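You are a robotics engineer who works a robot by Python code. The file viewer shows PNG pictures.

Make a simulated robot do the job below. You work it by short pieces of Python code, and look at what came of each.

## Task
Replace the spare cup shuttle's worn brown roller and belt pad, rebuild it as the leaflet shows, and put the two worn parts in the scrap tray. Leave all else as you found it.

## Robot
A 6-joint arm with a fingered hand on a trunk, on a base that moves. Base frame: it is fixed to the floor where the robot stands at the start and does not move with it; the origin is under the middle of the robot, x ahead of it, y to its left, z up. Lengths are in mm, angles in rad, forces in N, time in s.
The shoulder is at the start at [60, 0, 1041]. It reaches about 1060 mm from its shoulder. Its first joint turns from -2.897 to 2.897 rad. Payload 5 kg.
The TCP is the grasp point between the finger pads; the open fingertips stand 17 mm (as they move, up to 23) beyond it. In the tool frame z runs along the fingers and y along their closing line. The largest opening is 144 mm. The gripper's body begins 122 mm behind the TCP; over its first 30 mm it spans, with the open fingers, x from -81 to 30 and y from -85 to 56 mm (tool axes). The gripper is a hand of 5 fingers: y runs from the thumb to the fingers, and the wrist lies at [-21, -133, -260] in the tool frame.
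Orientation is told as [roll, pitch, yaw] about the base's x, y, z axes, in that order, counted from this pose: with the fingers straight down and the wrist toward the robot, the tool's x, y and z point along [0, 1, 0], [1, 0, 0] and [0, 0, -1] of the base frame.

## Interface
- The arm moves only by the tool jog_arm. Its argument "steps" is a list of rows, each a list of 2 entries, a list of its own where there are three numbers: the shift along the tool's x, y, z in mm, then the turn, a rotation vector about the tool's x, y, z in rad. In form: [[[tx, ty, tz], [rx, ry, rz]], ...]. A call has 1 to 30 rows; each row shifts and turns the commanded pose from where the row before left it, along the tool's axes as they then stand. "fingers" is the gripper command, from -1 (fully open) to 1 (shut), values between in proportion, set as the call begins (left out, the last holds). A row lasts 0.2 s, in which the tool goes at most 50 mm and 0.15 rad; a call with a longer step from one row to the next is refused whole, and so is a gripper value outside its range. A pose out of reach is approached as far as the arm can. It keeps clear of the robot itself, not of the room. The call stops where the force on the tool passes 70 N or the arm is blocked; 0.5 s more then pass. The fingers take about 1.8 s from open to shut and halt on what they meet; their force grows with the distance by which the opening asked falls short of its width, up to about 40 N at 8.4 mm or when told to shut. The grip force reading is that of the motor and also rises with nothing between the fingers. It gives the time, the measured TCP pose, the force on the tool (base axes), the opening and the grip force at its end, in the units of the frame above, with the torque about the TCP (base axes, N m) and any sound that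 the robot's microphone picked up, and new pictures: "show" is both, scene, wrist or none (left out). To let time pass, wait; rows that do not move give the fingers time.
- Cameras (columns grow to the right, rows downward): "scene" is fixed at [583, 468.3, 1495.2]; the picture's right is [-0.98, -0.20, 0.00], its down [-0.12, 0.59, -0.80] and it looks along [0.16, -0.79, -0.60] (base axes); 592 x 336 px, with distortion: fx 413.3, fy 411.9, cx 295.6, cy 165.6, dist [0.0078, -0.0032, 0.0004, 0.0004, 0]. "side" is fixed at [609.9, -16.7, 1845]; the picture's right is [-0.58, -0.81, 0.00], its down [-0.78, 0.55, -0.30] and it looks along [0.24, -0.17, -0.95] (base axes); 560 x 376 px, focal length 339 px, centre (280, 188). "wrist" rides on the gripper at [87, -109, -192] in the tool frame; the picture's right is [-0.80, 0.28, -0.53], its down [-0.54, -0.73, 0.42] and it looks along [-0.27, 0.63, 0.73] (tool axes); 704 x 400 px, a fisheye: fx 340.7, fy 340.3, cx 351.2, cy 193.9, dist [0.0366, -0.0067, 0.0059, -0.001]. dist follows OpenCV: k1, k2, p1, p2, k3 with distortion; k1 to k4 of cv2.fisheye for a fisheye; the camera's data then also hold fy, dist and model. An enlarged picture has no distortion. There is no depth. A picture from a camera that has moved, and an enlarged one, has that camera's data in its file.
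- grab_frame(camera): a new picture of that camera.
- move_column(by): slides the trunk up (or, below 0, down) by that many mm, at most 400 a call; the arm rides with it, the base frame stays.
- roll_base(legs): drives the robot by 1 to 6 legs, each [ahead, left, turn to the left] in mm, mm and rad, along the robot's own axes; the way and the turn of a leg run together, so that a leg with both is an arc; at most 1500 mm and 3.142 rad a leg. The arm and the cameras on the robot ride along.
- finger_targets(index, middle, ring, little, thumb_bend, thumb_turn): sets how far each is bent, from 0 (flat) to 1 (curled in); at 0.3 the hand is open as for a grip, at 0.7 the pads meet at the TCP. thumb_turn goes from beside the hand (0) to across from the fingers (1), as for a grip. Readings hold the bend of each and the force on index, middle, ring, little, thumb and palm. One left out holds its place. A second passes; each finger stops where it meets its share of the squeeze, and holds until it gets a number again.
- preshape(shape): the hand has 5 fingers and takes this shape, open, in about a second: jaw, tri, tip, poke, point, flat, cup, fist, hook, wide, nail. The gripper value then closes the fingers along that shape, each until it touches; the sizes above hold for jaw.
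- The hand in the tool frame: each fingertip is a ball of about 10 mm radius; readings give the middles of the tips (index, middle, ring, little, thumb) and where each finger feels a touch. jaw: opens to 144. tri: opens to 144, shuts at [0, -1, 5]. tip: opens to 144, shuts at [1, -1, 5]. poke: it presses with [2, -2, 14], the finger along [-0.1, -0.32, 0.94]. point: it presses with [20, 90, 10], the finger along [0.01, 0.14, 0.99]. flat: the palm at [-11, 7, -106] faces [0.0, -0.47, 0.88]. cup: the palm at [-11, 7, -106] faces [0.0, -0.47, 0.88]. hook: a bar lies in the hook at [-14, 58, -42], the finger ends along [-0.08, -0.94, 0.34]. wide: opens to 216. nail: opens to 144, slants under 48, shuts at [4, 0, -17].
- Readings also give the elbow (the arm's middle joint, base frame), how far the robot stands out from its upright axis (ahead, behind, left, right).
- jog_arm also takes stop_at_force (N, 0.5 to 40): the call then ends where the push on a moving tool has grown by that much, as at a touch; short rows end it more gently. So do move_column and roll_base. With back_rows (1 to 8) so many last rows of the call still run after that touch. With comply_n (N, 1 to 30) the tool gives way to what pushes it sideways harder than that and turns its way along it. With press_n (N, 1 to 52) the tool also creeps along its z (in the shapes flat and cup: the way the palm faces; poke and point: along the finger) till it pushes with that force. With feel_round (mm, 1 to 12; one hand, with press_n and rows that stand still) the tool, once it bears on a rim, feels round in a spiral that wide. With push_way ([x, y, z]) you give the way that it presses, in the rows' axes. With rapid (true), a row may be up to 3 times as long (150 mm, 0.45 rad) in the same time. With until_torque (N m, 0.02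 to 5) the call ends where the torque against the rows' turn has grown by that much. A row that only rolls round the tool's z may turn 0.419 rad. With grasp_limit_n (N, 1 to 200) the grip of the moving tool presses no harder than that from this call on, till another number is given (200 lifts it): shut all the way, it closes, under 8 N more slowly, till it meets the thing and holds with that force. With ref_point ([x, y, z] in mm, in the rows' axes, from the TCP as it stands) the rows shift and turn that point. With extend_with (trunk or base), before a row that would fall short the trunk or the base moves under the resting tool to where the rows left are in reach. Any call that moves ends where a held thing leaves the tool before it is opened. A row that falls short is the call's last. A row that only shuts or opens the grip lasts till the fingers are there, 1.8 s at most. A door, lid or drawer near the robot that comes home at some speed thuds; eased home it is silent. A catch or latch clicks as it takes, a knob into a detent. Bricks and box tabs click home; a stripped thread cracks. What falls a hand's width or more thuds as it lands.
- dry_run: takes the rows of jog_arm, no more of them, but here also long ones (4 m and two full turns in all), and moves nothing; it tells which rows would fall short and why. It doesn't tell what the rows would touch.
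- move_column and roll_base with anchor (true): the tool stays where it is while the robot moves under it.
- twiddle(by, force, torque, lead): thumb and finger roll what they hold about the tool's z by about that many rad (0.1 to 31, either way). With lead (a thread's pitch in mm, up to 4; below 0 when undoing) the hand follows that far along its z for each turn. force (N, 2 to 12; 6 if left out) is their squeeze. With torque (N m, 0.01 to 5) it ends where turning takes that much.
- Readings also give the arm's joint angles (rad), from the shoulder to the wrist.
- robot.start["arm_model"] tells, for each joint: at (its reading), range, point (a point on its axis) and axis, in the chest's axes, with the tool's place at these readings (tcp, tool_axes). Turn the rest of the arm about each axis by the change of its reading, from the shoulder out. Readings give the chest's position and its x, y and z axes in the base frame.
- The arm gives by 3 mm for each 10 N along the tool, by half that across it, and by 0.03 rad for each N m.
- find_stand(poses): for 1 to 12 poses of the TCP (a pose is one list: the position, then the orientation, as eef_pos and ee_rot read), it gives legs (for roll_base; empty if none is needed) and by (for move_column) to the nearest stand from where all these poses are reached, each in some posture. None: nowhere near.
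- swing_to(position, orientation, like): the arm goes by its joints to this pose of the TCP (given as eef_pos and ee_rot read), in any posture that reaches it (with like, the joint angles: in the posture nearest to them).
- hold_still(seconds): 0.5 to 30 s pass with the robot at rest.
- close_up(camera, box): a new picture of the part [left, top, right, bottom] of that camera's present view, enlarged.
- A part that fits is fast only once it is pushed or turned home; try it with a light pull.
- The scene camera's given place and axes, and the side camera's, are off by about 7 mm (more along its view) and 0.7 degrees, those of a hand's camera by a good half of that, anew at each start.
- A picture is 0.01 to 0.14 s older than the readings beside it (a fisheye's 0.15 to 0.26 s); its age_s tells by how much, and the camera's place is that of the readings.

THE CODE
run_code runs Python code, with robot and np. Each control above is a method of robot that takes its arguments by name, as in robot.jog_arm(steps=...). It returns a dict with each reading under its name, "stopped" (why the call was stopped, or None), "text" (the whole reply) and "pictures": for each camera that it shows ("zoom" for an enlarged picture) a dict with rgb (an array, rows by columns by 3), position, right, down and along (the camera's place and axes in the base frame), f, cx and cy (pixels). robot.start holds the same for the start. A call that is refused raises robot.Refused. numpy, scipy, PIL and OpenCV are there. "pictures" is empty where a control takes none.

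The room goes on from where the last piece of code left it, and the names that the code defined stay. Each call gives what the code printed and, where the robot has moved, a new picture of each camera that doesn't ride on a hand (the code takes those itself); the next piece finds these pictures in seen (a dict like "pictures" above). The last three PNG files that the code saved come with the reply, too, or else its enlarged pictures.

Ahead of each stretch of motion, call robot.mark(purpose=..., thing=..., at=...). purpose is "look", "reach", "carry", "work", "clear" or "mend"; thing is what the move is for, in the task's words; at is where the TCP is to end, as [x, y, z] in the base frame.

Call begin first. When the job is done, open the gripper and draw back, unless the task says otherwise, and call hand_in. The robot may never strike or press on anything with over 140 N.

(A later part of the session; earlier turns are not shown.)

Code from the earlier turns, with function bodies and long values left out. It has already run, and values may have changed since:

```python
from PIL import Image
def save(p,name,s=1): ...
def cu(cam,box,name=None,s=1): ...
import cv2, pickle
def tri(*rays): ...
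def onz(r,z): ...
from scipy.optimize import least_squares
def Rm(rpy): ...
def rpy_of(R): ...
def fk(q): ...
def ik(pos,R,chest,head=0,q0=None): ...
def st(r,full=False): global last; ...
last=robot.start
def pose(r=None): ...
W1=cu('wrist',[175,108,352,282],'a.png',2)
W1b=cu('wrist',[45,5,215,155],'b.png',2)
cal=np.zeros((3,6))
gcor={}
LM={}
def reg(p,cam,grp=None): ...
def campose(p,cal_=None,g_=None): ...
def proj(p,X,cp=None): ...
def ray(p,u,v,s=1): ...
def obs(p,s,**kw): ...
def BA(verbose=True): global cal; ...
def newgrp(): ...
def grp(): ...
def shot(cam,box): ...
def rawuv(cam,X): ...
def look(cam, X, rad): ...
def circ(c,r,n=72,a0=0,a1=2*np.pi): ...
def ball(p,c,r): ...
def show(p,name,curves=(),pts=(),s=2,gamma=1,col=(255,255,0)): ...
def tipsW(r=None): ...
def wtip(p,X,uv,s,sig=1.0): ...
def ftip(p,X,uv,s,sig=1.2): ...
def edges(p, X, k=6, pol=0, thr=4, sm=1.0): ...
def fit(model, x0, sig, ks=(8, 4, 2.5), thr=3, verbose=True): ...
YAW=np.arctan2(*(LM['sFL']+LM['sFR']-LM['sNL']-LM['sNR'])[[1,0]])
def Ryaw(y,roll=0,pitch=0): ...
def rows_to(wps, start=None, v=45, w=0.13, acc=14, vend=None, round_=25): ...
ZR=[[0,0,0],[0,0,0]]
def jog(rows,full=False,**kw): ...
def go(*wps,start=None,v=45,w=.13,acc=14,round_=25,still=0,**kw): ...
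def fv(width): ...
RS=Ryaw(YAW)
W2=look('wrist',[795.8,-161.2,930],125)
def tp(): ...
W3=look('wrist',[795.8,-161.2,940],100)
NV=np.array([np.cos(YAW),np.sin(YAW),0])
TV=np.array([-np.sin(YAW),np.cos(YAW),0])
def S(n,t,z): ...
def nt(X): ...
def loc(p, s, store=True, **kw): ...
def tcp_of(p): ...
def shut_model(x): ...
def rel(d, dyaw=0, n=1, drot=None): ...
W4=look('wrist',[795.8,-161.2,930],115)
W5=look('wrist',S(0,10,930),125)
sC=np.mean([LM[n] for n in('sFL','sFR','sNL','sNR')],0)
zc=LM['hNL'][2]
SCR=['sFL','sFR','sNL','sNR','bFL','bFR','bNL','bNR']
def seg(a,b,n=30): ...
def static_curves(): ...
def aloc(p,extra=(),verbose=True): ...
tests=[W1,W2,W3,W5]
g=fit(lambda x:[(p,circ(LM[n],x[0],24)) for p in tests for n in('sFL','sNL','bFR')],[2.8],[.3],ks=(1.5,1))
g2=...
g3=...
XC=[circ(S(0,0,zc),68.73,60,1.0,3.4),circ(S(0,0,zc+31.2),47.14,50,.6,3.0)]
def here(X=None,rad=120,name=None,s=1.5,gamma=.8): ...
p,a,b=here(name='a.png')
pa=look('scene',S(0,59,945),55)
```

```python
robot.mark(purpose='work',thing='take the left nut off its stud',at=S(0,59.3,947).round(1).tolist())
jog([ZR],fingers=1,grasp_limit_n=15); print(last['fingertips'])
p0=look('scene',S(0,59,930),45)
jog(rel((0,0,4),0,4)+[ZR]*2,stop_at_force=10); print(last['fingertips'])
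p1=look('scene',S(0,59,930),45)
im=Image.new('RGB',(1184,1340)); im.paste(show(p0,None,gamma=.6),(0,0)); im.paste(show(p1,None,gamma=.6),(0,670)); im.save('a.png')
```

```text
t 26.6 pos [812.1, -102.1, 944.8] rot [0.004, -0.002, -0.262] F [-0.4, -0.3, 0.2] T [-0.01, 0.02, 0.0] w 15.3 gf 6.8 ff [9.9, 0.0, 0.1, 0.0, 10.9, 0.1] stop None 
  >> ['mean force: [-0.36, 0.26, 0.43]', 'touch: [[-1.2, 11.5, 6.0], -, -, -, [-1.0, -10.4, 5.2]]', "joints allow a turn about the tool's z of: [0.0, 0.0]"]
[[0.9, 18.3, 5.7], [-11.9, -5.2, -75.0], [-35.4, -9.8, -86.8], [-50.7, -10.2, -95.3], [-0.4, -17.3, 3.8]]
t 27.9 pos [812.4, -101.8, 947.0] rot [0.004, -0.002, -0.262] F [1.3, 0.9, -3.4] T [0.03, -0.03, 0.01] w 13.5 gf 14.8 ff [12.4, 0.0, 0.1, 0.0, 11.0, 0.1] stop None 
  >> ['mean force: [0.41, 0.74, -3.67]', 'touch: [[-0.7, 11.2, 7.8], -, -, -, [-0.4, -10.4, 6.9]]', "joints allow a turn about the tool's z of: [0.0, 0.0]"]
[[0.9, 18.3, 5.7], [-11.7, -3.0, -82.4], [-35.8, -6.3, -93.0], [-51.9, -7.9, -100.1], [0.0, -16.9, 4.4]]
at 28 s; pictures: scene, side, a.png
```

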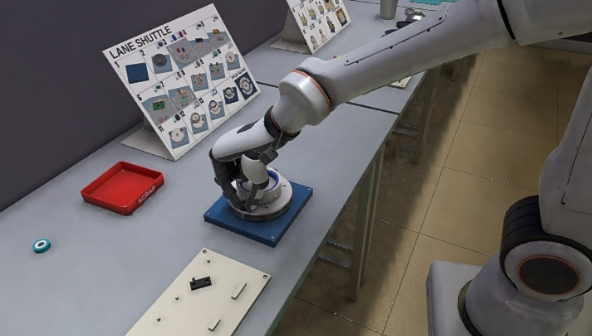

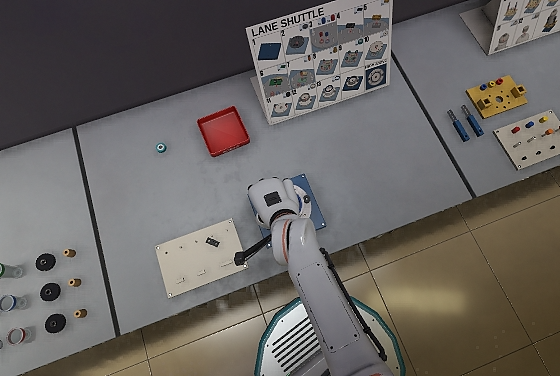

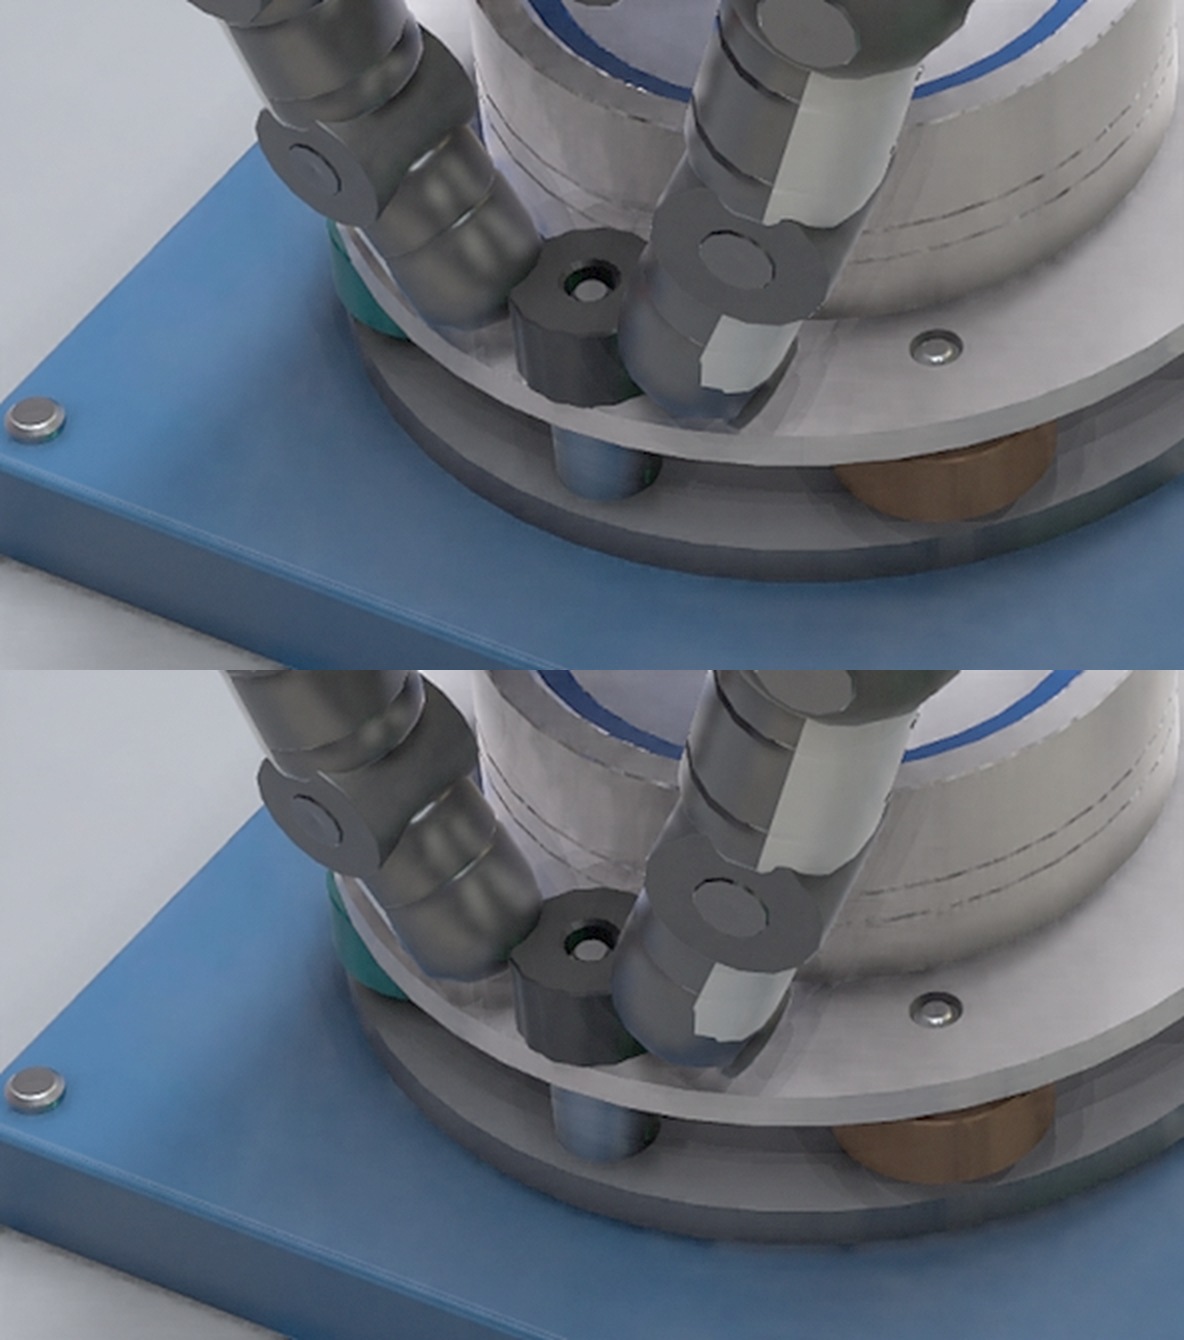

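```python
jog(rel((0,0,-4),0,2)+[ZR],fingers=fv(24))
jog(rel((0,0,-4),0,5),stop_at_force=2.5); print(last['fingertips'],last.get('touch'))
p,a,b=here()
p0=look('scene',S(0,59,930),45); show(p0,'a.png',gamma=.6)
```

```text
t 29.0 pos [812.6, -103.3, 944.6] rot [0.004, -0.002, -0.262] F [0.4, 0.1, -0.6] T [-0.03, -0.01, 0.0] w 21.8 gf 0.1 ff [0.6, 0.0, 0.0, 0.0, 0.0, 0.0] stop None 
  >> ['touch: [[4.7, 25.5, 17.3], -, -, -, -]', "joints allow a turn about the tool's z of: [0.0, 0.0]"]
t 30.2 pos [811.1, -102.2, 944.3] rot [0.004, -0.002, -0.262] F [-0.8, 0.2, 1.7] T [0.0, 0.02, 0.01] w 23.5 gf 0.1 ff [1.0, 0.0, 0.1, 0.0, 0.1, 0.0] stop stopped in row 4: the force on the tool changed by as much as was asked; the commanded pose now lies on the row's line, as far along as the tool got 
  >> ['touch: [[4.3, 25.0, 17.6], -, -, -, -]', "joints allow a turn about the tool's z of: [0.0, 0.0]"]
[[0.3, 21.1, 5.7], [-11.7, -3.0, -82.4], [-34.4, -5.9, -92.1], [-53.0, -8.4, -98.1], [1.2, -23.1, 4.7]] [[4.3, 25.0, 17.6], None, None, None, None]
aloc [-1.14 -1.25 -1.86  0.18 -0.4  -0.26] n 241 med 0.36 TCP [ -0.22  59.5  942.3 ] [ 7.33  0.   -3.13]
at 30 s; pictures: scene, side, a.png
```

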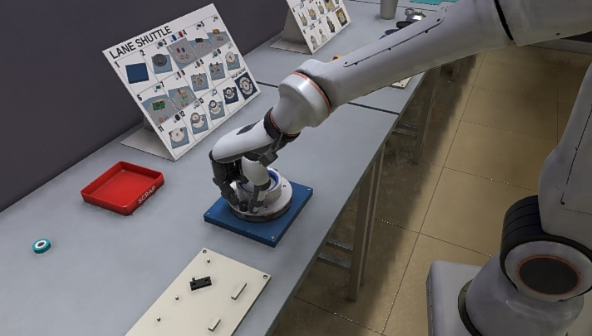

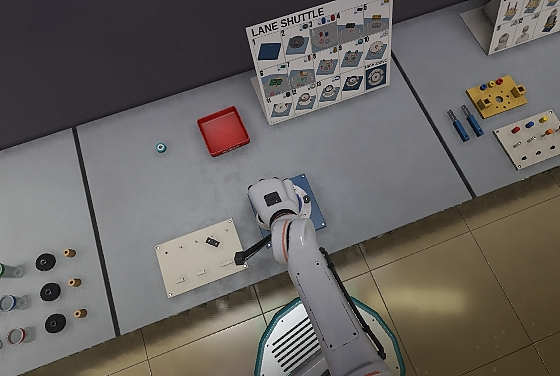

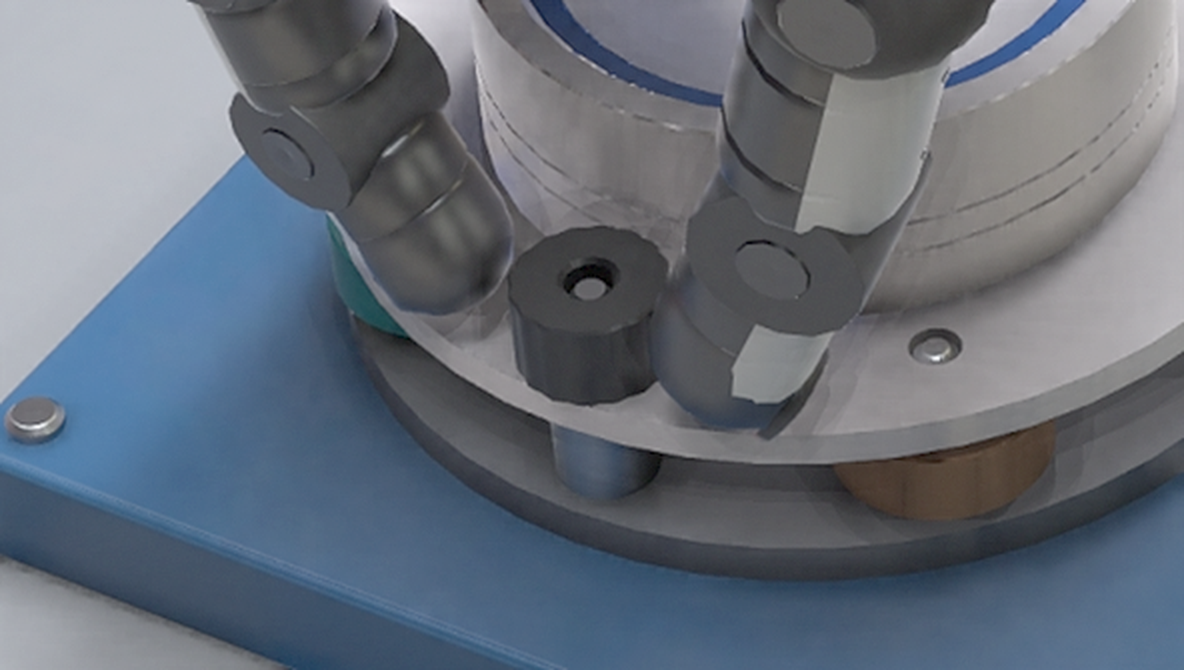

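```python
r=robot.twiddle(by=-6.3,force=9,lead=-1.0); newgrp(); st(r,True)
p1=look('scene',S(0,59,930),45); show(p1,'a.png',gamma=.6)
p=look('wrist',S(0,59,935),28); show(p,'b.png',s=1.2,gamma=.5)
```

```text
time_s: 33.0
eef_pos: [814.2, -103.0, 944.5]
ee_rot: [0.004, -0.002, -0.262]
force: [-0.2, -0.1, -0.2]
mean force: [1.12, 0.05, 0.18]
ft_torque: [0.04, 0.0, -0.01]
gripper_width: 14.0
grip_force: 9.2
shape: tip
bend: [0.65, 1.0, 1.0, 1.0, 0.66, 1.0]
finger forces: [8.7, 0.1, 0.1, 0.1, 8.8, 0.0]
fingertips: [[0.9, 16.8, 5.9], [-11.7, -3.0, -82.4], [-35.7, -6.2, -92.5], [-53.0, -7.0, -100.5], [-0.7, -19.5, 3.6]]
touch: [[-1.2, 9.8, 5.9], -, -, -, [-1.9, -11.0, 6.4]]
joint angles: [0.239, -0.075, 0.0, 2.225, -0.126, 0.394, -0.056]
elbow: [322.5, -2.1, 1396.3]
trunk travel left (down, up): [-450.0, 140.0]
robot x, y, heading: [250.2, 0.9, 0.002]
stands out: [622.0, 319.0, 319.0, 319.0]
chest position: [251.8, 1.0, 1041.3]
chest axes: [[1.0, -0.0011, -0.0006], [0.0011, 1.0, -0.0002], [0.0006, 0.0002, 1.0]]
fingers rolled: 0.0
strokes: 0
stopped: the wrist has no room to roll
at 33 s; pictures: scene, side, a.png, b.png
```

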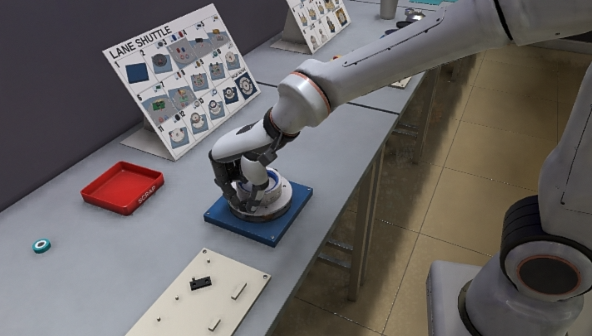

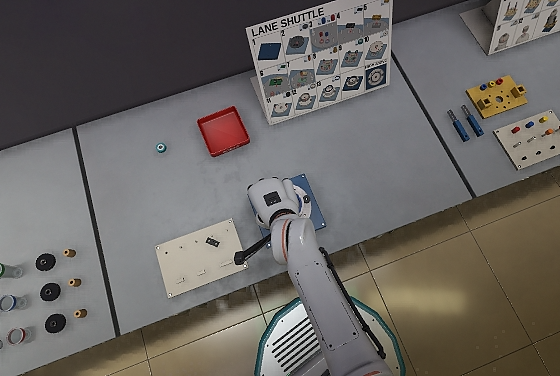

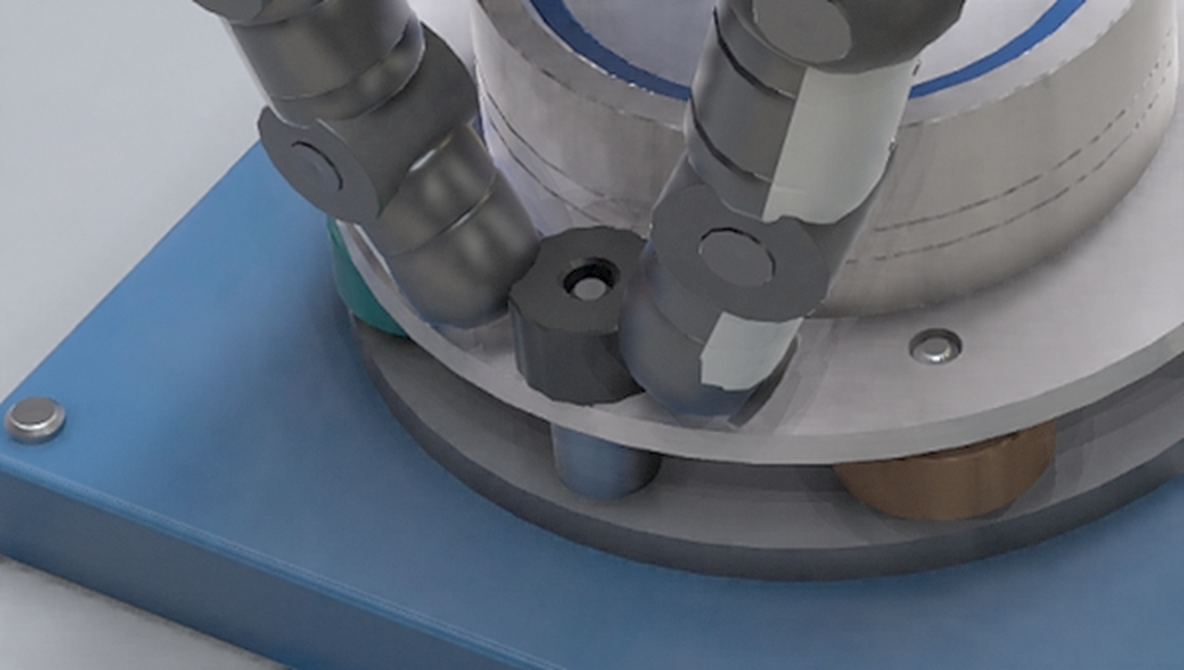

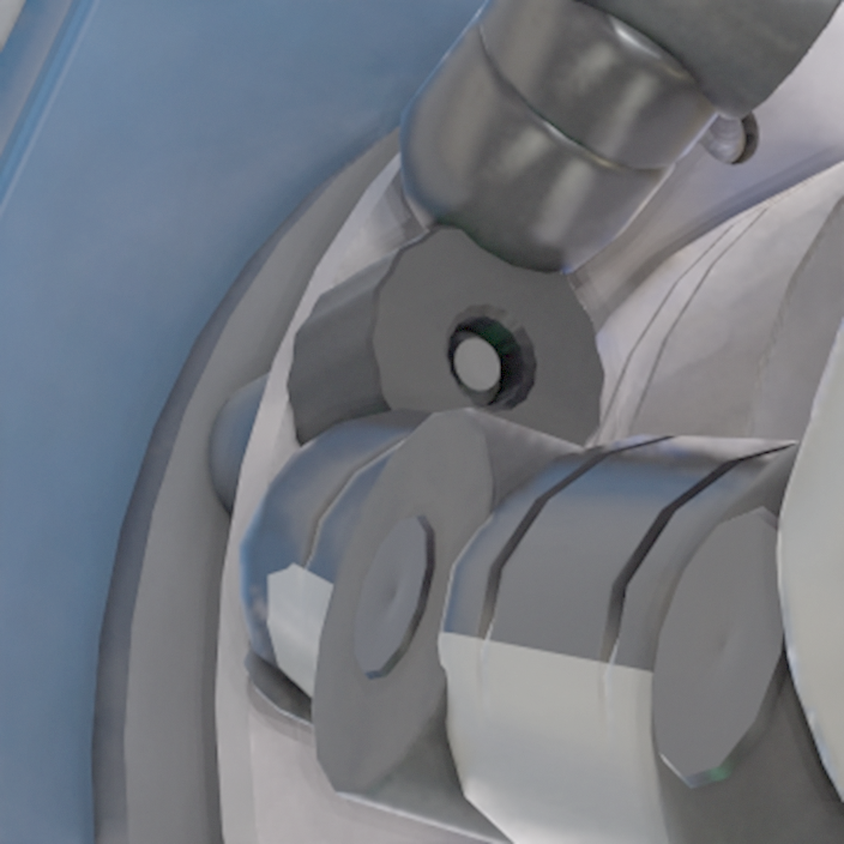

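```python
for a_ in (-0.1,0.1,-0.5,0.5,-1.0,1.0):
    n=int(np.ceil(abs(a_)/.1)); print(a_,robot.dry_run(steps=[[[0,0,0],[0,0,a_/n]]]*n)['text'])
t,R=pose(); q=np.array(last['joint angles'])
for dz in (0,-150,-300,100):
    q0=q
    print('trunk',dz)
    for y in (0,.1,.3,.6,1.0):
        q0,e=ik(t,Ryaw(YAW+y),np.array(last['chest position'])+[0,0,dz],q0=q0); print(y,q0,round(e,2))
```

```text
-0.1 every row is in reach
fingertips at the last pose, as now bent (base frame): [[830.0, -104.0, 938.0], [808.0, -114.0, 1027.0], [801.0, -137.0, 1037.0], [798.0, -154.0, 1045.0], [794.0, -100.0, 940.0]]
0.1 every row is in reach
fingertips at the last pose, as now bent (base frame): [[829.0, -108.0, 938.0], [806.0, -113.0, 1027.0], [795.0, -134.0, 1037.0], [788.0, -150.0, 1045.0], [795.0, -96.0, 940.0]]
-0.5 every row is in reach
fingertips at the last pose, as now bent (base frame): [[829.0, -98.0, 938.0], [813.0, -115.0, 1027.0], [816.0, -139.0, 1037.0], [819.0, -156.0, 1045.0], [795.0, -107.0, 940.0]]
0.5 every row is in reach
fingertips at the last pose, as now bent (base frame): [[826.0, -114.0, 938.0], [802.0, -109.0, 1027.0], [784.0, -125.0, 1037.0], [771.0, -136.0, 1045.0], [799.0, -90.0, 940.0]]
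-1.0 every row is in reach
fingertips at the last pose, as now bent (base frame): [[825.0, -90.0, 938.0], [819.0, -114.0, 1027.0], [833.0, -133.0, 1037.0], [843.0, -147.0, 1045.0], [799.0, -115.0, 940.0]]
1.0 every row is in reach
fingertips at the last pose, as now bent (base frame): [[819.0, -118.0, 938.0], [801.0, -104.0, 1027.0], [777.0, -108.0, 1037.0], [760.0, -112.0, 1045.0], [807.0, -85.0, 940.0]]
trunk 0
0 [ 0.24 -0.07  0.    2.22 -0.14  0.4  -0.05] 0.0
0.1 [ 0.27 -0.06  0.    2.21  0.1   0.41 -0.38] 0.0
0.3 [ 0.34 -0.03  0.    2.18  0.42  0.51 -0.94] 0.0
0.6 [ 0.41  0.04  0.    2.1   0.56  0.75 -1.48] 0.0
1.0 [ 0.46  0.17  0.    1.95  0.48  1.09 -1.95] 0.0
trunk -150
0 [ 0.24 -0.2   0.    1.96 -0.24  0.85 -0.19] 0.0
0.1 [ 0.27 -0.19  0.    1.96 -0.12  0.86 -0.39] 0.0
0.3 [ 0.34 -0.16  0.    1.93  0.08  0.92 -0.78] 0.0
0.6 [ 0.41 -0.08  0.    1.85  0.24  1.1  -1.28] 0.0
1.0 [ 0.46  0.05  0.    1.71  0.24  1.42 -1.8 ] 0.0
trunk -300
0 [ 0.24 -0.16  0.    1.56 -0.37  1.29 -0.34] 0.0
0.1 [ 0.27 -0.16  0.    1.56 -0.28  1.29 -0.49] 0.0
0.3 [ 0.34 -0.13  0.    1.53 -0.13  1.35 -0.79] 0.0
0.6 [ 0.41 -0.05  0.    1.45  0.01  1.51 -1.22] 0.0
1.0 [ 0.46  0.09  0.    1.29  0.03  1.82 -1.74] 0.0
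trunk 100
0 [ 0.24  0.12  0.    2.31 -0.19  0.08  0.17] 0.0
0.1 [ 0.27  0.12  0.    2.3   0.71  0.12 -0.85] 0.0
0.3 [ 0.34  0.15  0.    2.27  1.03  0.29 -1.47] 0.0
0.6 [ 0.41  0.21  0.    2.19  0.94  0.56 -1.81] 0.0
1.0 [ 0.46  0.32  0.    2.03  0.69  0.9  -2.13] 0.0
at 33 s; pictures: scene, side
```

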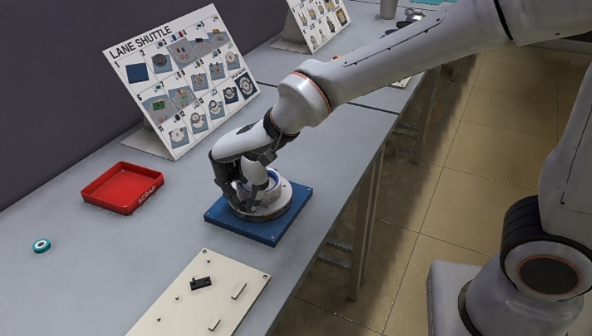

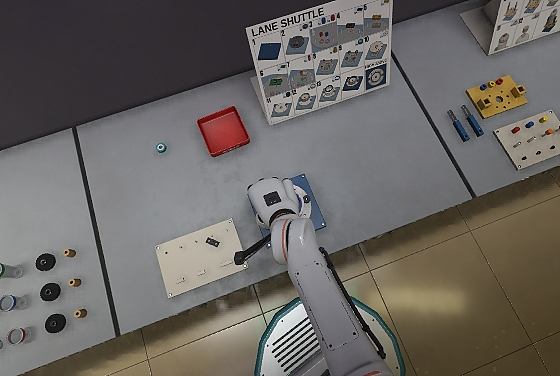

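```python
def rect(p,c,rad,z=None,res=.05):
    # top view of the plane at the height of c; up is the shuttle's n, left its t
    m=int(2*rad/res); u=(np.arange(m)-m/2+.5)*res
    X=np.array(c)[None,None,:]+(-u[:,None,None])*NV+(-u[None,:,None])*TV
    uv=proj(p,X.reshape(-1,3)).reshape(m,m,2).astype(np.float32)
    return cv2.remap(np.asarray(p['rgb']).astype(np.uint8),uv[...,0],uv[...,1],cv2.INTER_CUBIC)
def gam(a,g=.5): return (255*(a/255.)**g).astype(np.uint8)
s0=look('scene',S(0,59,935),30)
jog([ZR]+[[[0,0,0],[0,0,-.05]]]*5+[ZR]*2,fingers=1,grasp_limit_n=20,until_torque=.25); print(last['fingertips'])
s1=look('scene',S(0,59,935),30)
im=Image.new('RGB',(1184,1340)); im.paste(show(s0,None,gamma=.5),(0,0)); im.paste(show(s1,None,gamma=.5),(0,670)); im.save('a.png')
```

```text
t 34.7 pos [814.0, -102.7, 944.6] rot [0.002, 0.001, -0.011] F [-1.4, 3.0, 0.3] T [0.0, 0.03, -0.01] w 13.6 gf 20.4 ff [18.5, 0.0, 0.0, 0.0, 19.7, 0.0] stop None 
  >> ['mean force: [-1.66, 3.26, 0.08]', 'touch: [[-1.1, 10.6, 4.7], -, -, -, [-2.0, -10.6, 5.8]]', "joints allow a turn about the tool's z of: [0.0, -1.92]"]
[[0.7, 15.5, 6.4], [-11.7, -3.0, -82.4], [-36.0, -5.7, -92.0], [-51.5, -7.5, -99.6], [0.4, -17.2, 3.7]]
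at 35 s; pictures: scene, side, a.png
```

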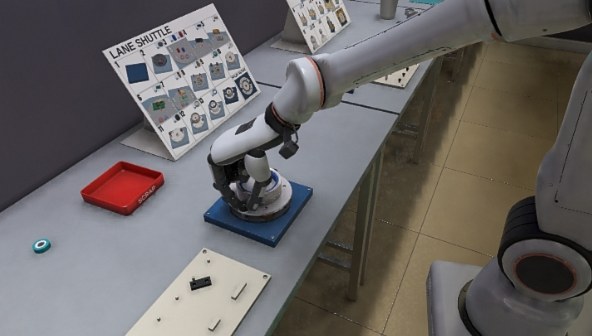

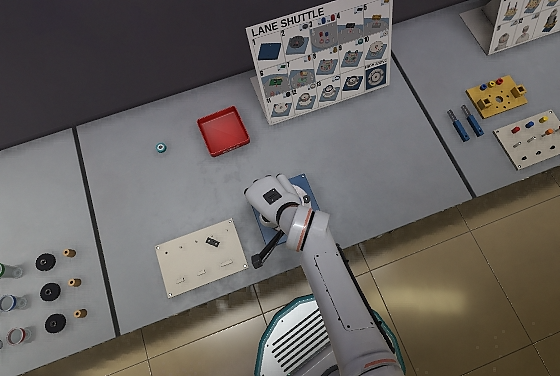

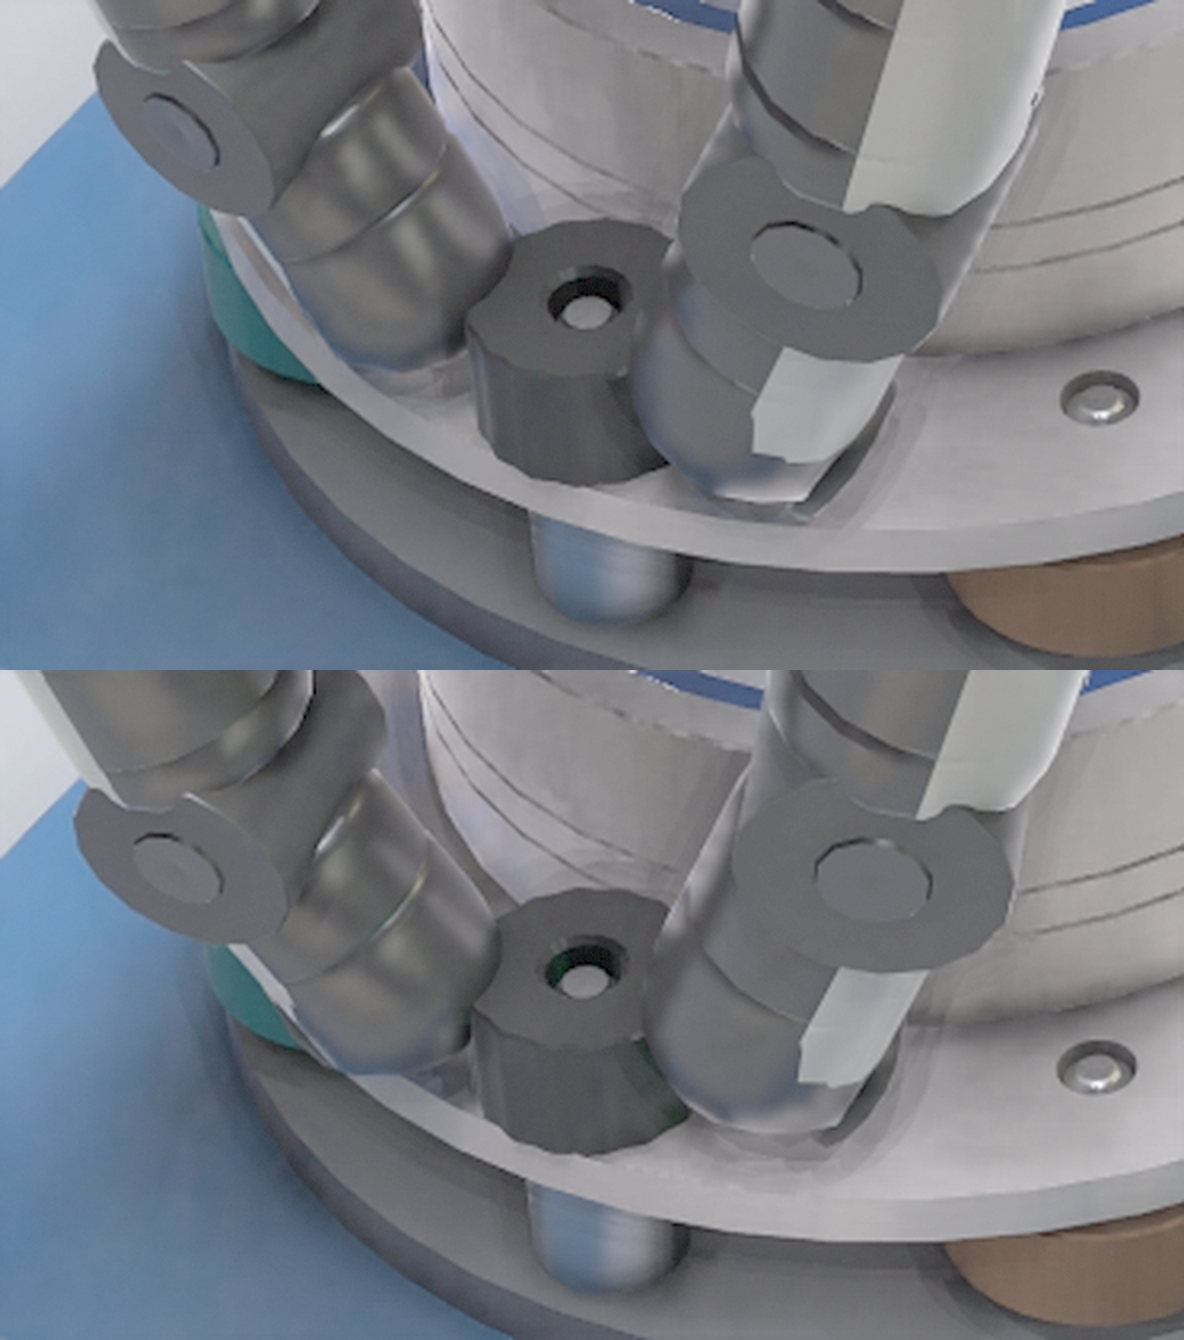

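```python
pw0=p; pw1=look('wrist',S(0,59,935),28)
show(pw1,'a.png',s=1.2,gamma=.5)
a0=np.asarray(s0['rgb']).astype(float).mean(2); a1=np.asarray(s1['rgb']).astype(float).mean(2)
def shift(a0,a1,box):
    l,t,r_,b=box; A=a0[t:b,l:r_].astype(np.float32); M=np.array([[1,0,l],[0,1,t]],np.float32)
    _,M=cv2.findTransformECC(A,a1.astype(np.float32),M,cv2.MOTION_TRANSLATION,(3,100,1e-6),None,1); return M[:,2]-[l,t]
print('px per mm',s0['f']/np.linalg.norm(S(0,59,935)-campose(s0)[0]))
for n,bx in [('stud',(281,148,306,164)),('hole top',(270,128,316,142)),('nut top',(270,104,325,118)),('nut bottom',(260,232,315,248)),('cover hole',(525,182,575,216)),('cover edge',(330,255,520,295)),('post',(260,260,350,316))]:
    try: print(n,shift(a0,a1,bx))
    except Exception as e: print(n,'fail')
```

```text
px per mm 5.672565098477346
stud [-1.41 -0.38]
hole top [-2.44 -0.55]
nut top [-0.66 -0.5 ]
nut bottom [-2.47 -0.73]
cover hole [-1.52 -0.33]
cover edge [-2.33 -0.63]
post [-1.35 -0.49]
at 35 s; pictures: a.png
```

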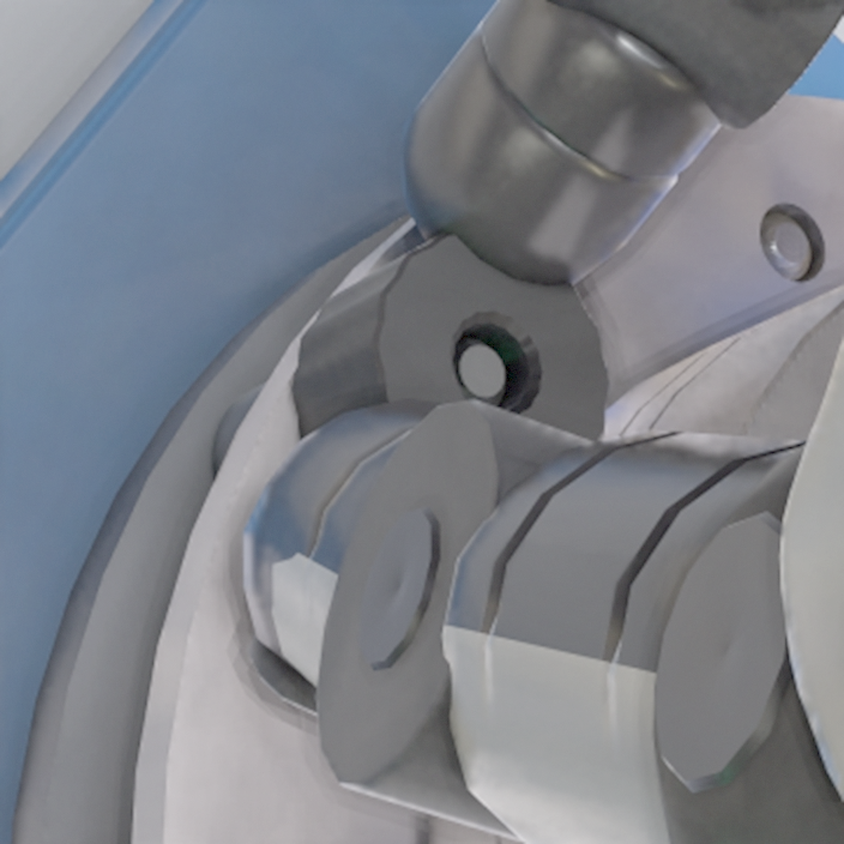

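```python
jog([[[0,0,0],[0,0,.05]]]*10+[ZR]*2,until_torque=.1); print(last['fingertips'])
pw2=look('wrist',S(0,59,935),28); show(pw2,'a.png',s=1.2,gamma=.5)
```

```text
t 37.2 pos [813.2, -101.6, 944.9] rot [0.006, -0.005, -0.506] F [1.9, 4.0, 1.1] T [0.04, 0.04, 0.04] w 12.0 gf 19.8 ff [19.3, 0.1, 0.1, 0.1, 18.5, 0.0] stop None 
  >> ['mean force: [1.69, 2.76, 1.08]', 'touch: [[-1.8, 10.7, 6.0], -, -, -, [-2.9, -11.0, 5.7]]', "joints allow a turn about the tool's z of: [3.491, 0.0]"]
[[0.7, 15.5, 6.4], [-12.5, -3.9, -83.0], [-36.2, -6.0, -92.2], [-52.3, -7.1, -100.5], [0.0, -18.3, 4.2]]
at 37 s; pictures: scene, side, a.png
```

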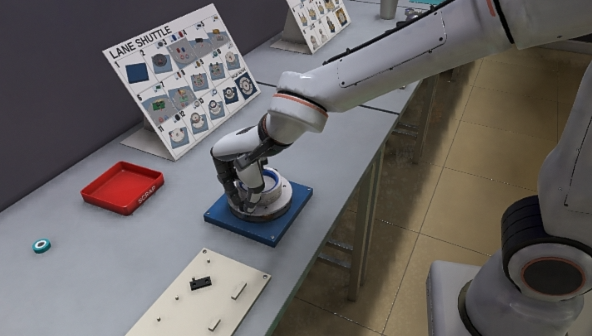

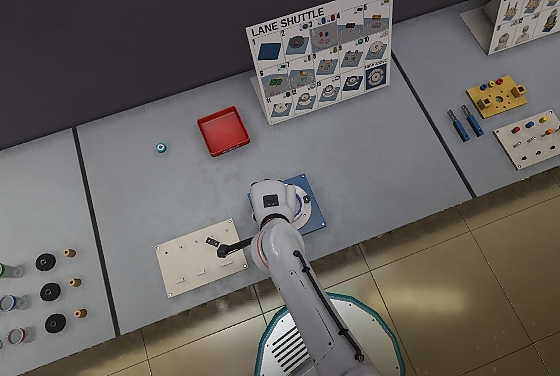

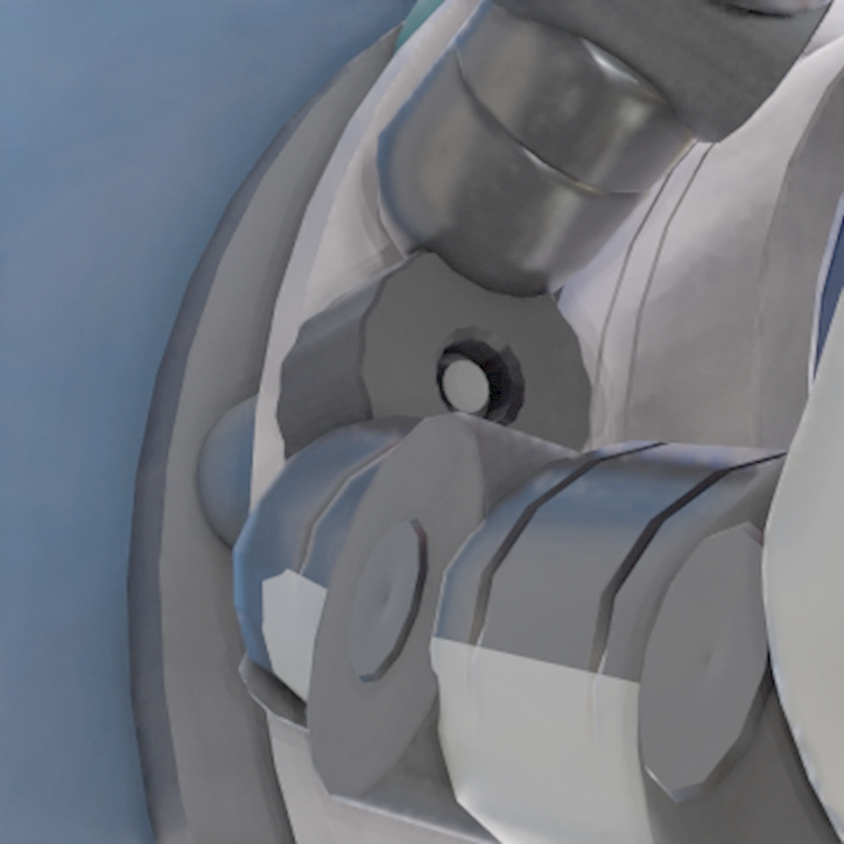

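```python
ims=[]
for pw in (pw0,pw1,pw2):
    gcor.pop(pw['grp'],None)
    x=fit(lambda x:[(pw,circ([x[0],x[1],zc+10.3],1.85,30))],S(0,59.3,0)[:2],[2,2],ks=(14,6,3),thr=1.5,verbose=False)
    A=gam(rect(pw,[x[0],x[1],zc+12.4],16,res=.06),.45); m=A.shape[0]; A=np.ascontiguousarray(A)
    for k in range(24):
        a_=k*np.pi/12; c,s_=np.cos(a_),np.sin(a_)
        cv2.line(A,(int(m/2+c*11/.06),int(m/2+s_*11/.06)),(int(m/2+c*12/.06),int(m/2+s_*12/.06)),(255,255,0) if k%2==0 else (255,0,0),1)
    cv2.circle(A,(m//2,m//2),int(10.6/.06),(0,255,0),1)
    ims.append(A)
Image.fromarray(np.hstack(ims)).save('a.png')
```

```text
at 37 s; pictures: a.png
```

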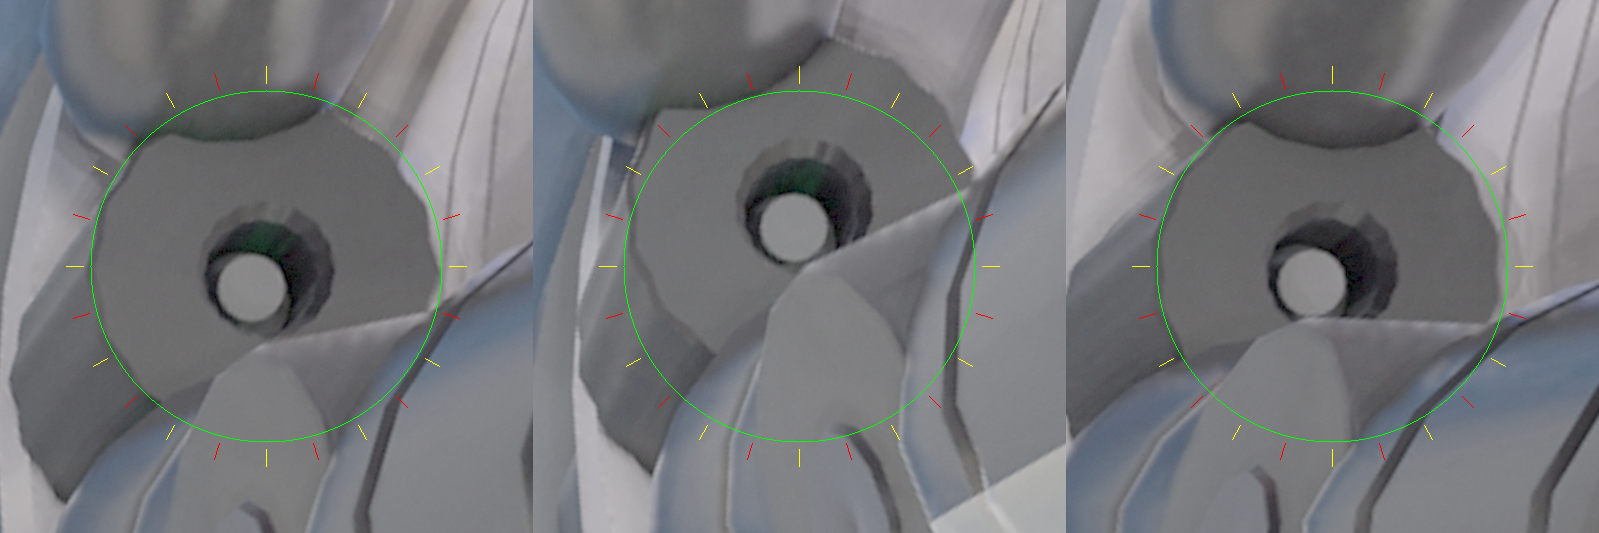

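```python
rows=[[[-.4,0,-2],[0,0,-.04]]]*2+[[[0,0,0],[0,0,-.06]]]*6+[[[0,0,0],[0,0,.065]]]*3+[ZR]*2
jog(rows); print(last['fingertips'])
s2=look('scene',S(0,59,935),30); show(s2,'a.png',gamma=.5)
```

```text
t 40.0 pos [814.0, -102.4, 951.9] rot [0.009, -0.007, -0.258] F [3.0, 3.9, 6.6] T [0.1, -0.04, 0.07] w 8.7 gf 20.0 ff [20.3, 0.0, 0.0, 0.1, 15.6, 0.0] stop None 
  >> ['mean force: [2.05, 1.84, 6.59]', 'touch: [[-0.5, 7.5, 12.1], -, -, -, [-0.2, -8.7, 11.4]]', "joints allow a turn about the tool's z of: [0.0, 0.0]"]
[[1.0, 7.9, 2.7], [-12.5, -3.9, -83.0], [-36.2, -6.0, -92.2], [-52.0, -7.1, -100.2], [2.5, -8.6, 2.2]]
at 40 s; pictures: scene, side, a.png
```

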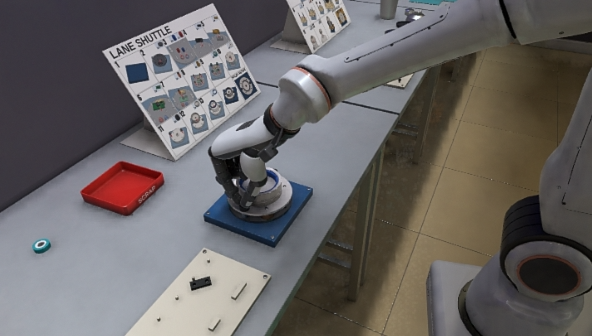

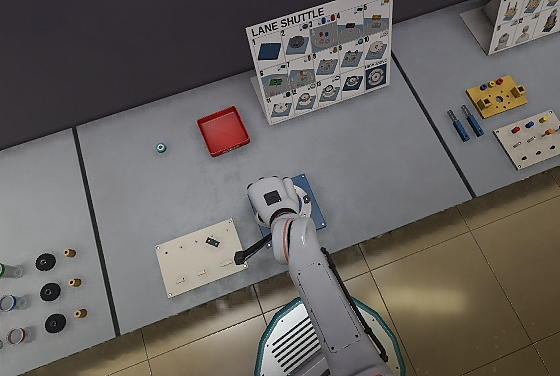

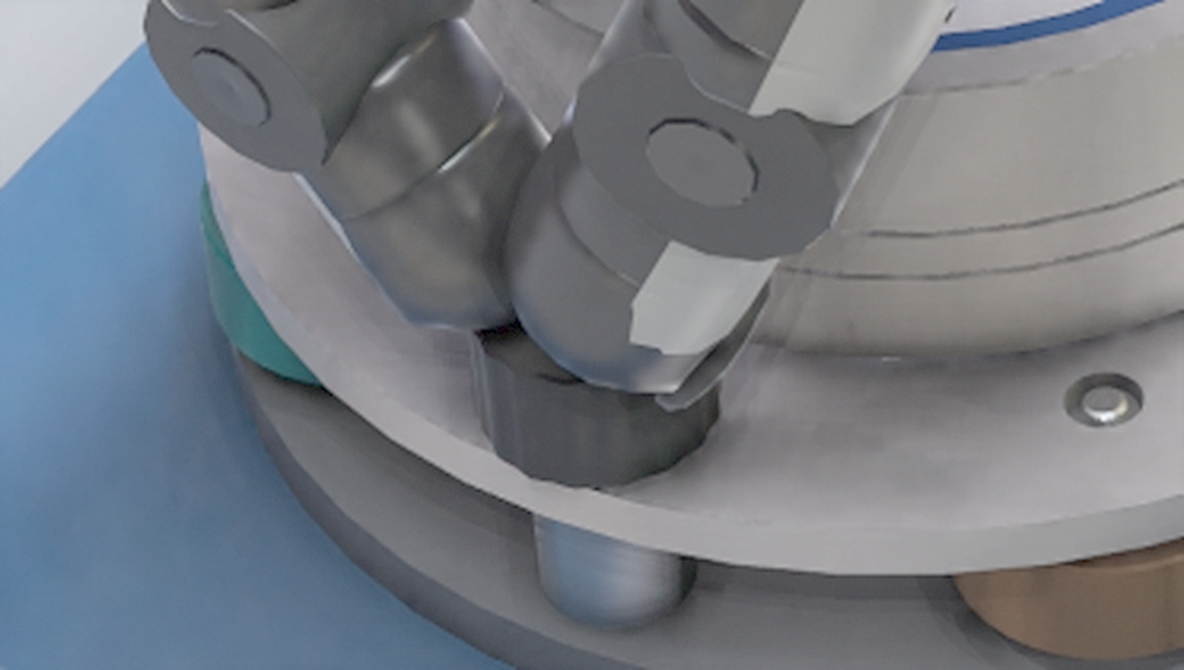

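```python
robot.mark(purpose='mend',thing='grip the left nut lower, with the nails',at=S(0,59.3,935).round(1).tolist())
r=robot.preshape(shape='nail'); newgrp(); st(r); print(r['fingertips'])
jog(rel((0,0,2),0,1)+[ZR]*6,fingers=fv(34)); print(last['fingertips'])
p,a,b=here(name='a.png',rad=100)
s2=look('scene',S(0,59,950),50); show(s2,'b.png',gamma=.5)
```

```text
t 40.9 pos [814.2, -104.3, 948.9] rot [0.007, -0.004, -0.258] F [-0.2, 0.3, 0.1] T [0.02, 0.0, -0.01] w 131.1 gf 0.0 ff [0.1, 0.1, 0.1, 0.1, 0.0, 0.0] stop None 
[[-0.2, 78.3, 4.8], [-12.1, -5.8, -70.4], [-35.3, -9.0, -82.9], [-50.2, -12.1, -91.2], [0.5, -78.0, 4.2]]
t 42.9 pos [812.1, -103.5, 951.0] rot [0.007, -0.003, -0.255] F [0.7, -0.2, 1.2] T [0.02, -0.01, 0.02] w 43.1 gf 0.1 ff [0.0, 0.0, 0.1, 0.0, 0.0, 0.1] stop None 
  >> ['mean force: [0.11, 0.12, 0.13]', "joints allow a turn about the tool's z of: [0.0, 0.0]"]
[[2.9, 27.7, -16.3], [-11.5, -4.7, -66.8], [-35.0, -10.0, -78.6], [-50.7, -12.5, -87.7], [1.6, -33.0, -17.0]]
aloc [-1.77 -0.61 -1.49 -0.12  0.6   0.51] n 149 med 0.41 TCP [  0.38  58.88 949.22] [ 5.97 -2.07  3.49]
at 43 s; pictures: scene, side, a.png, b.png
```

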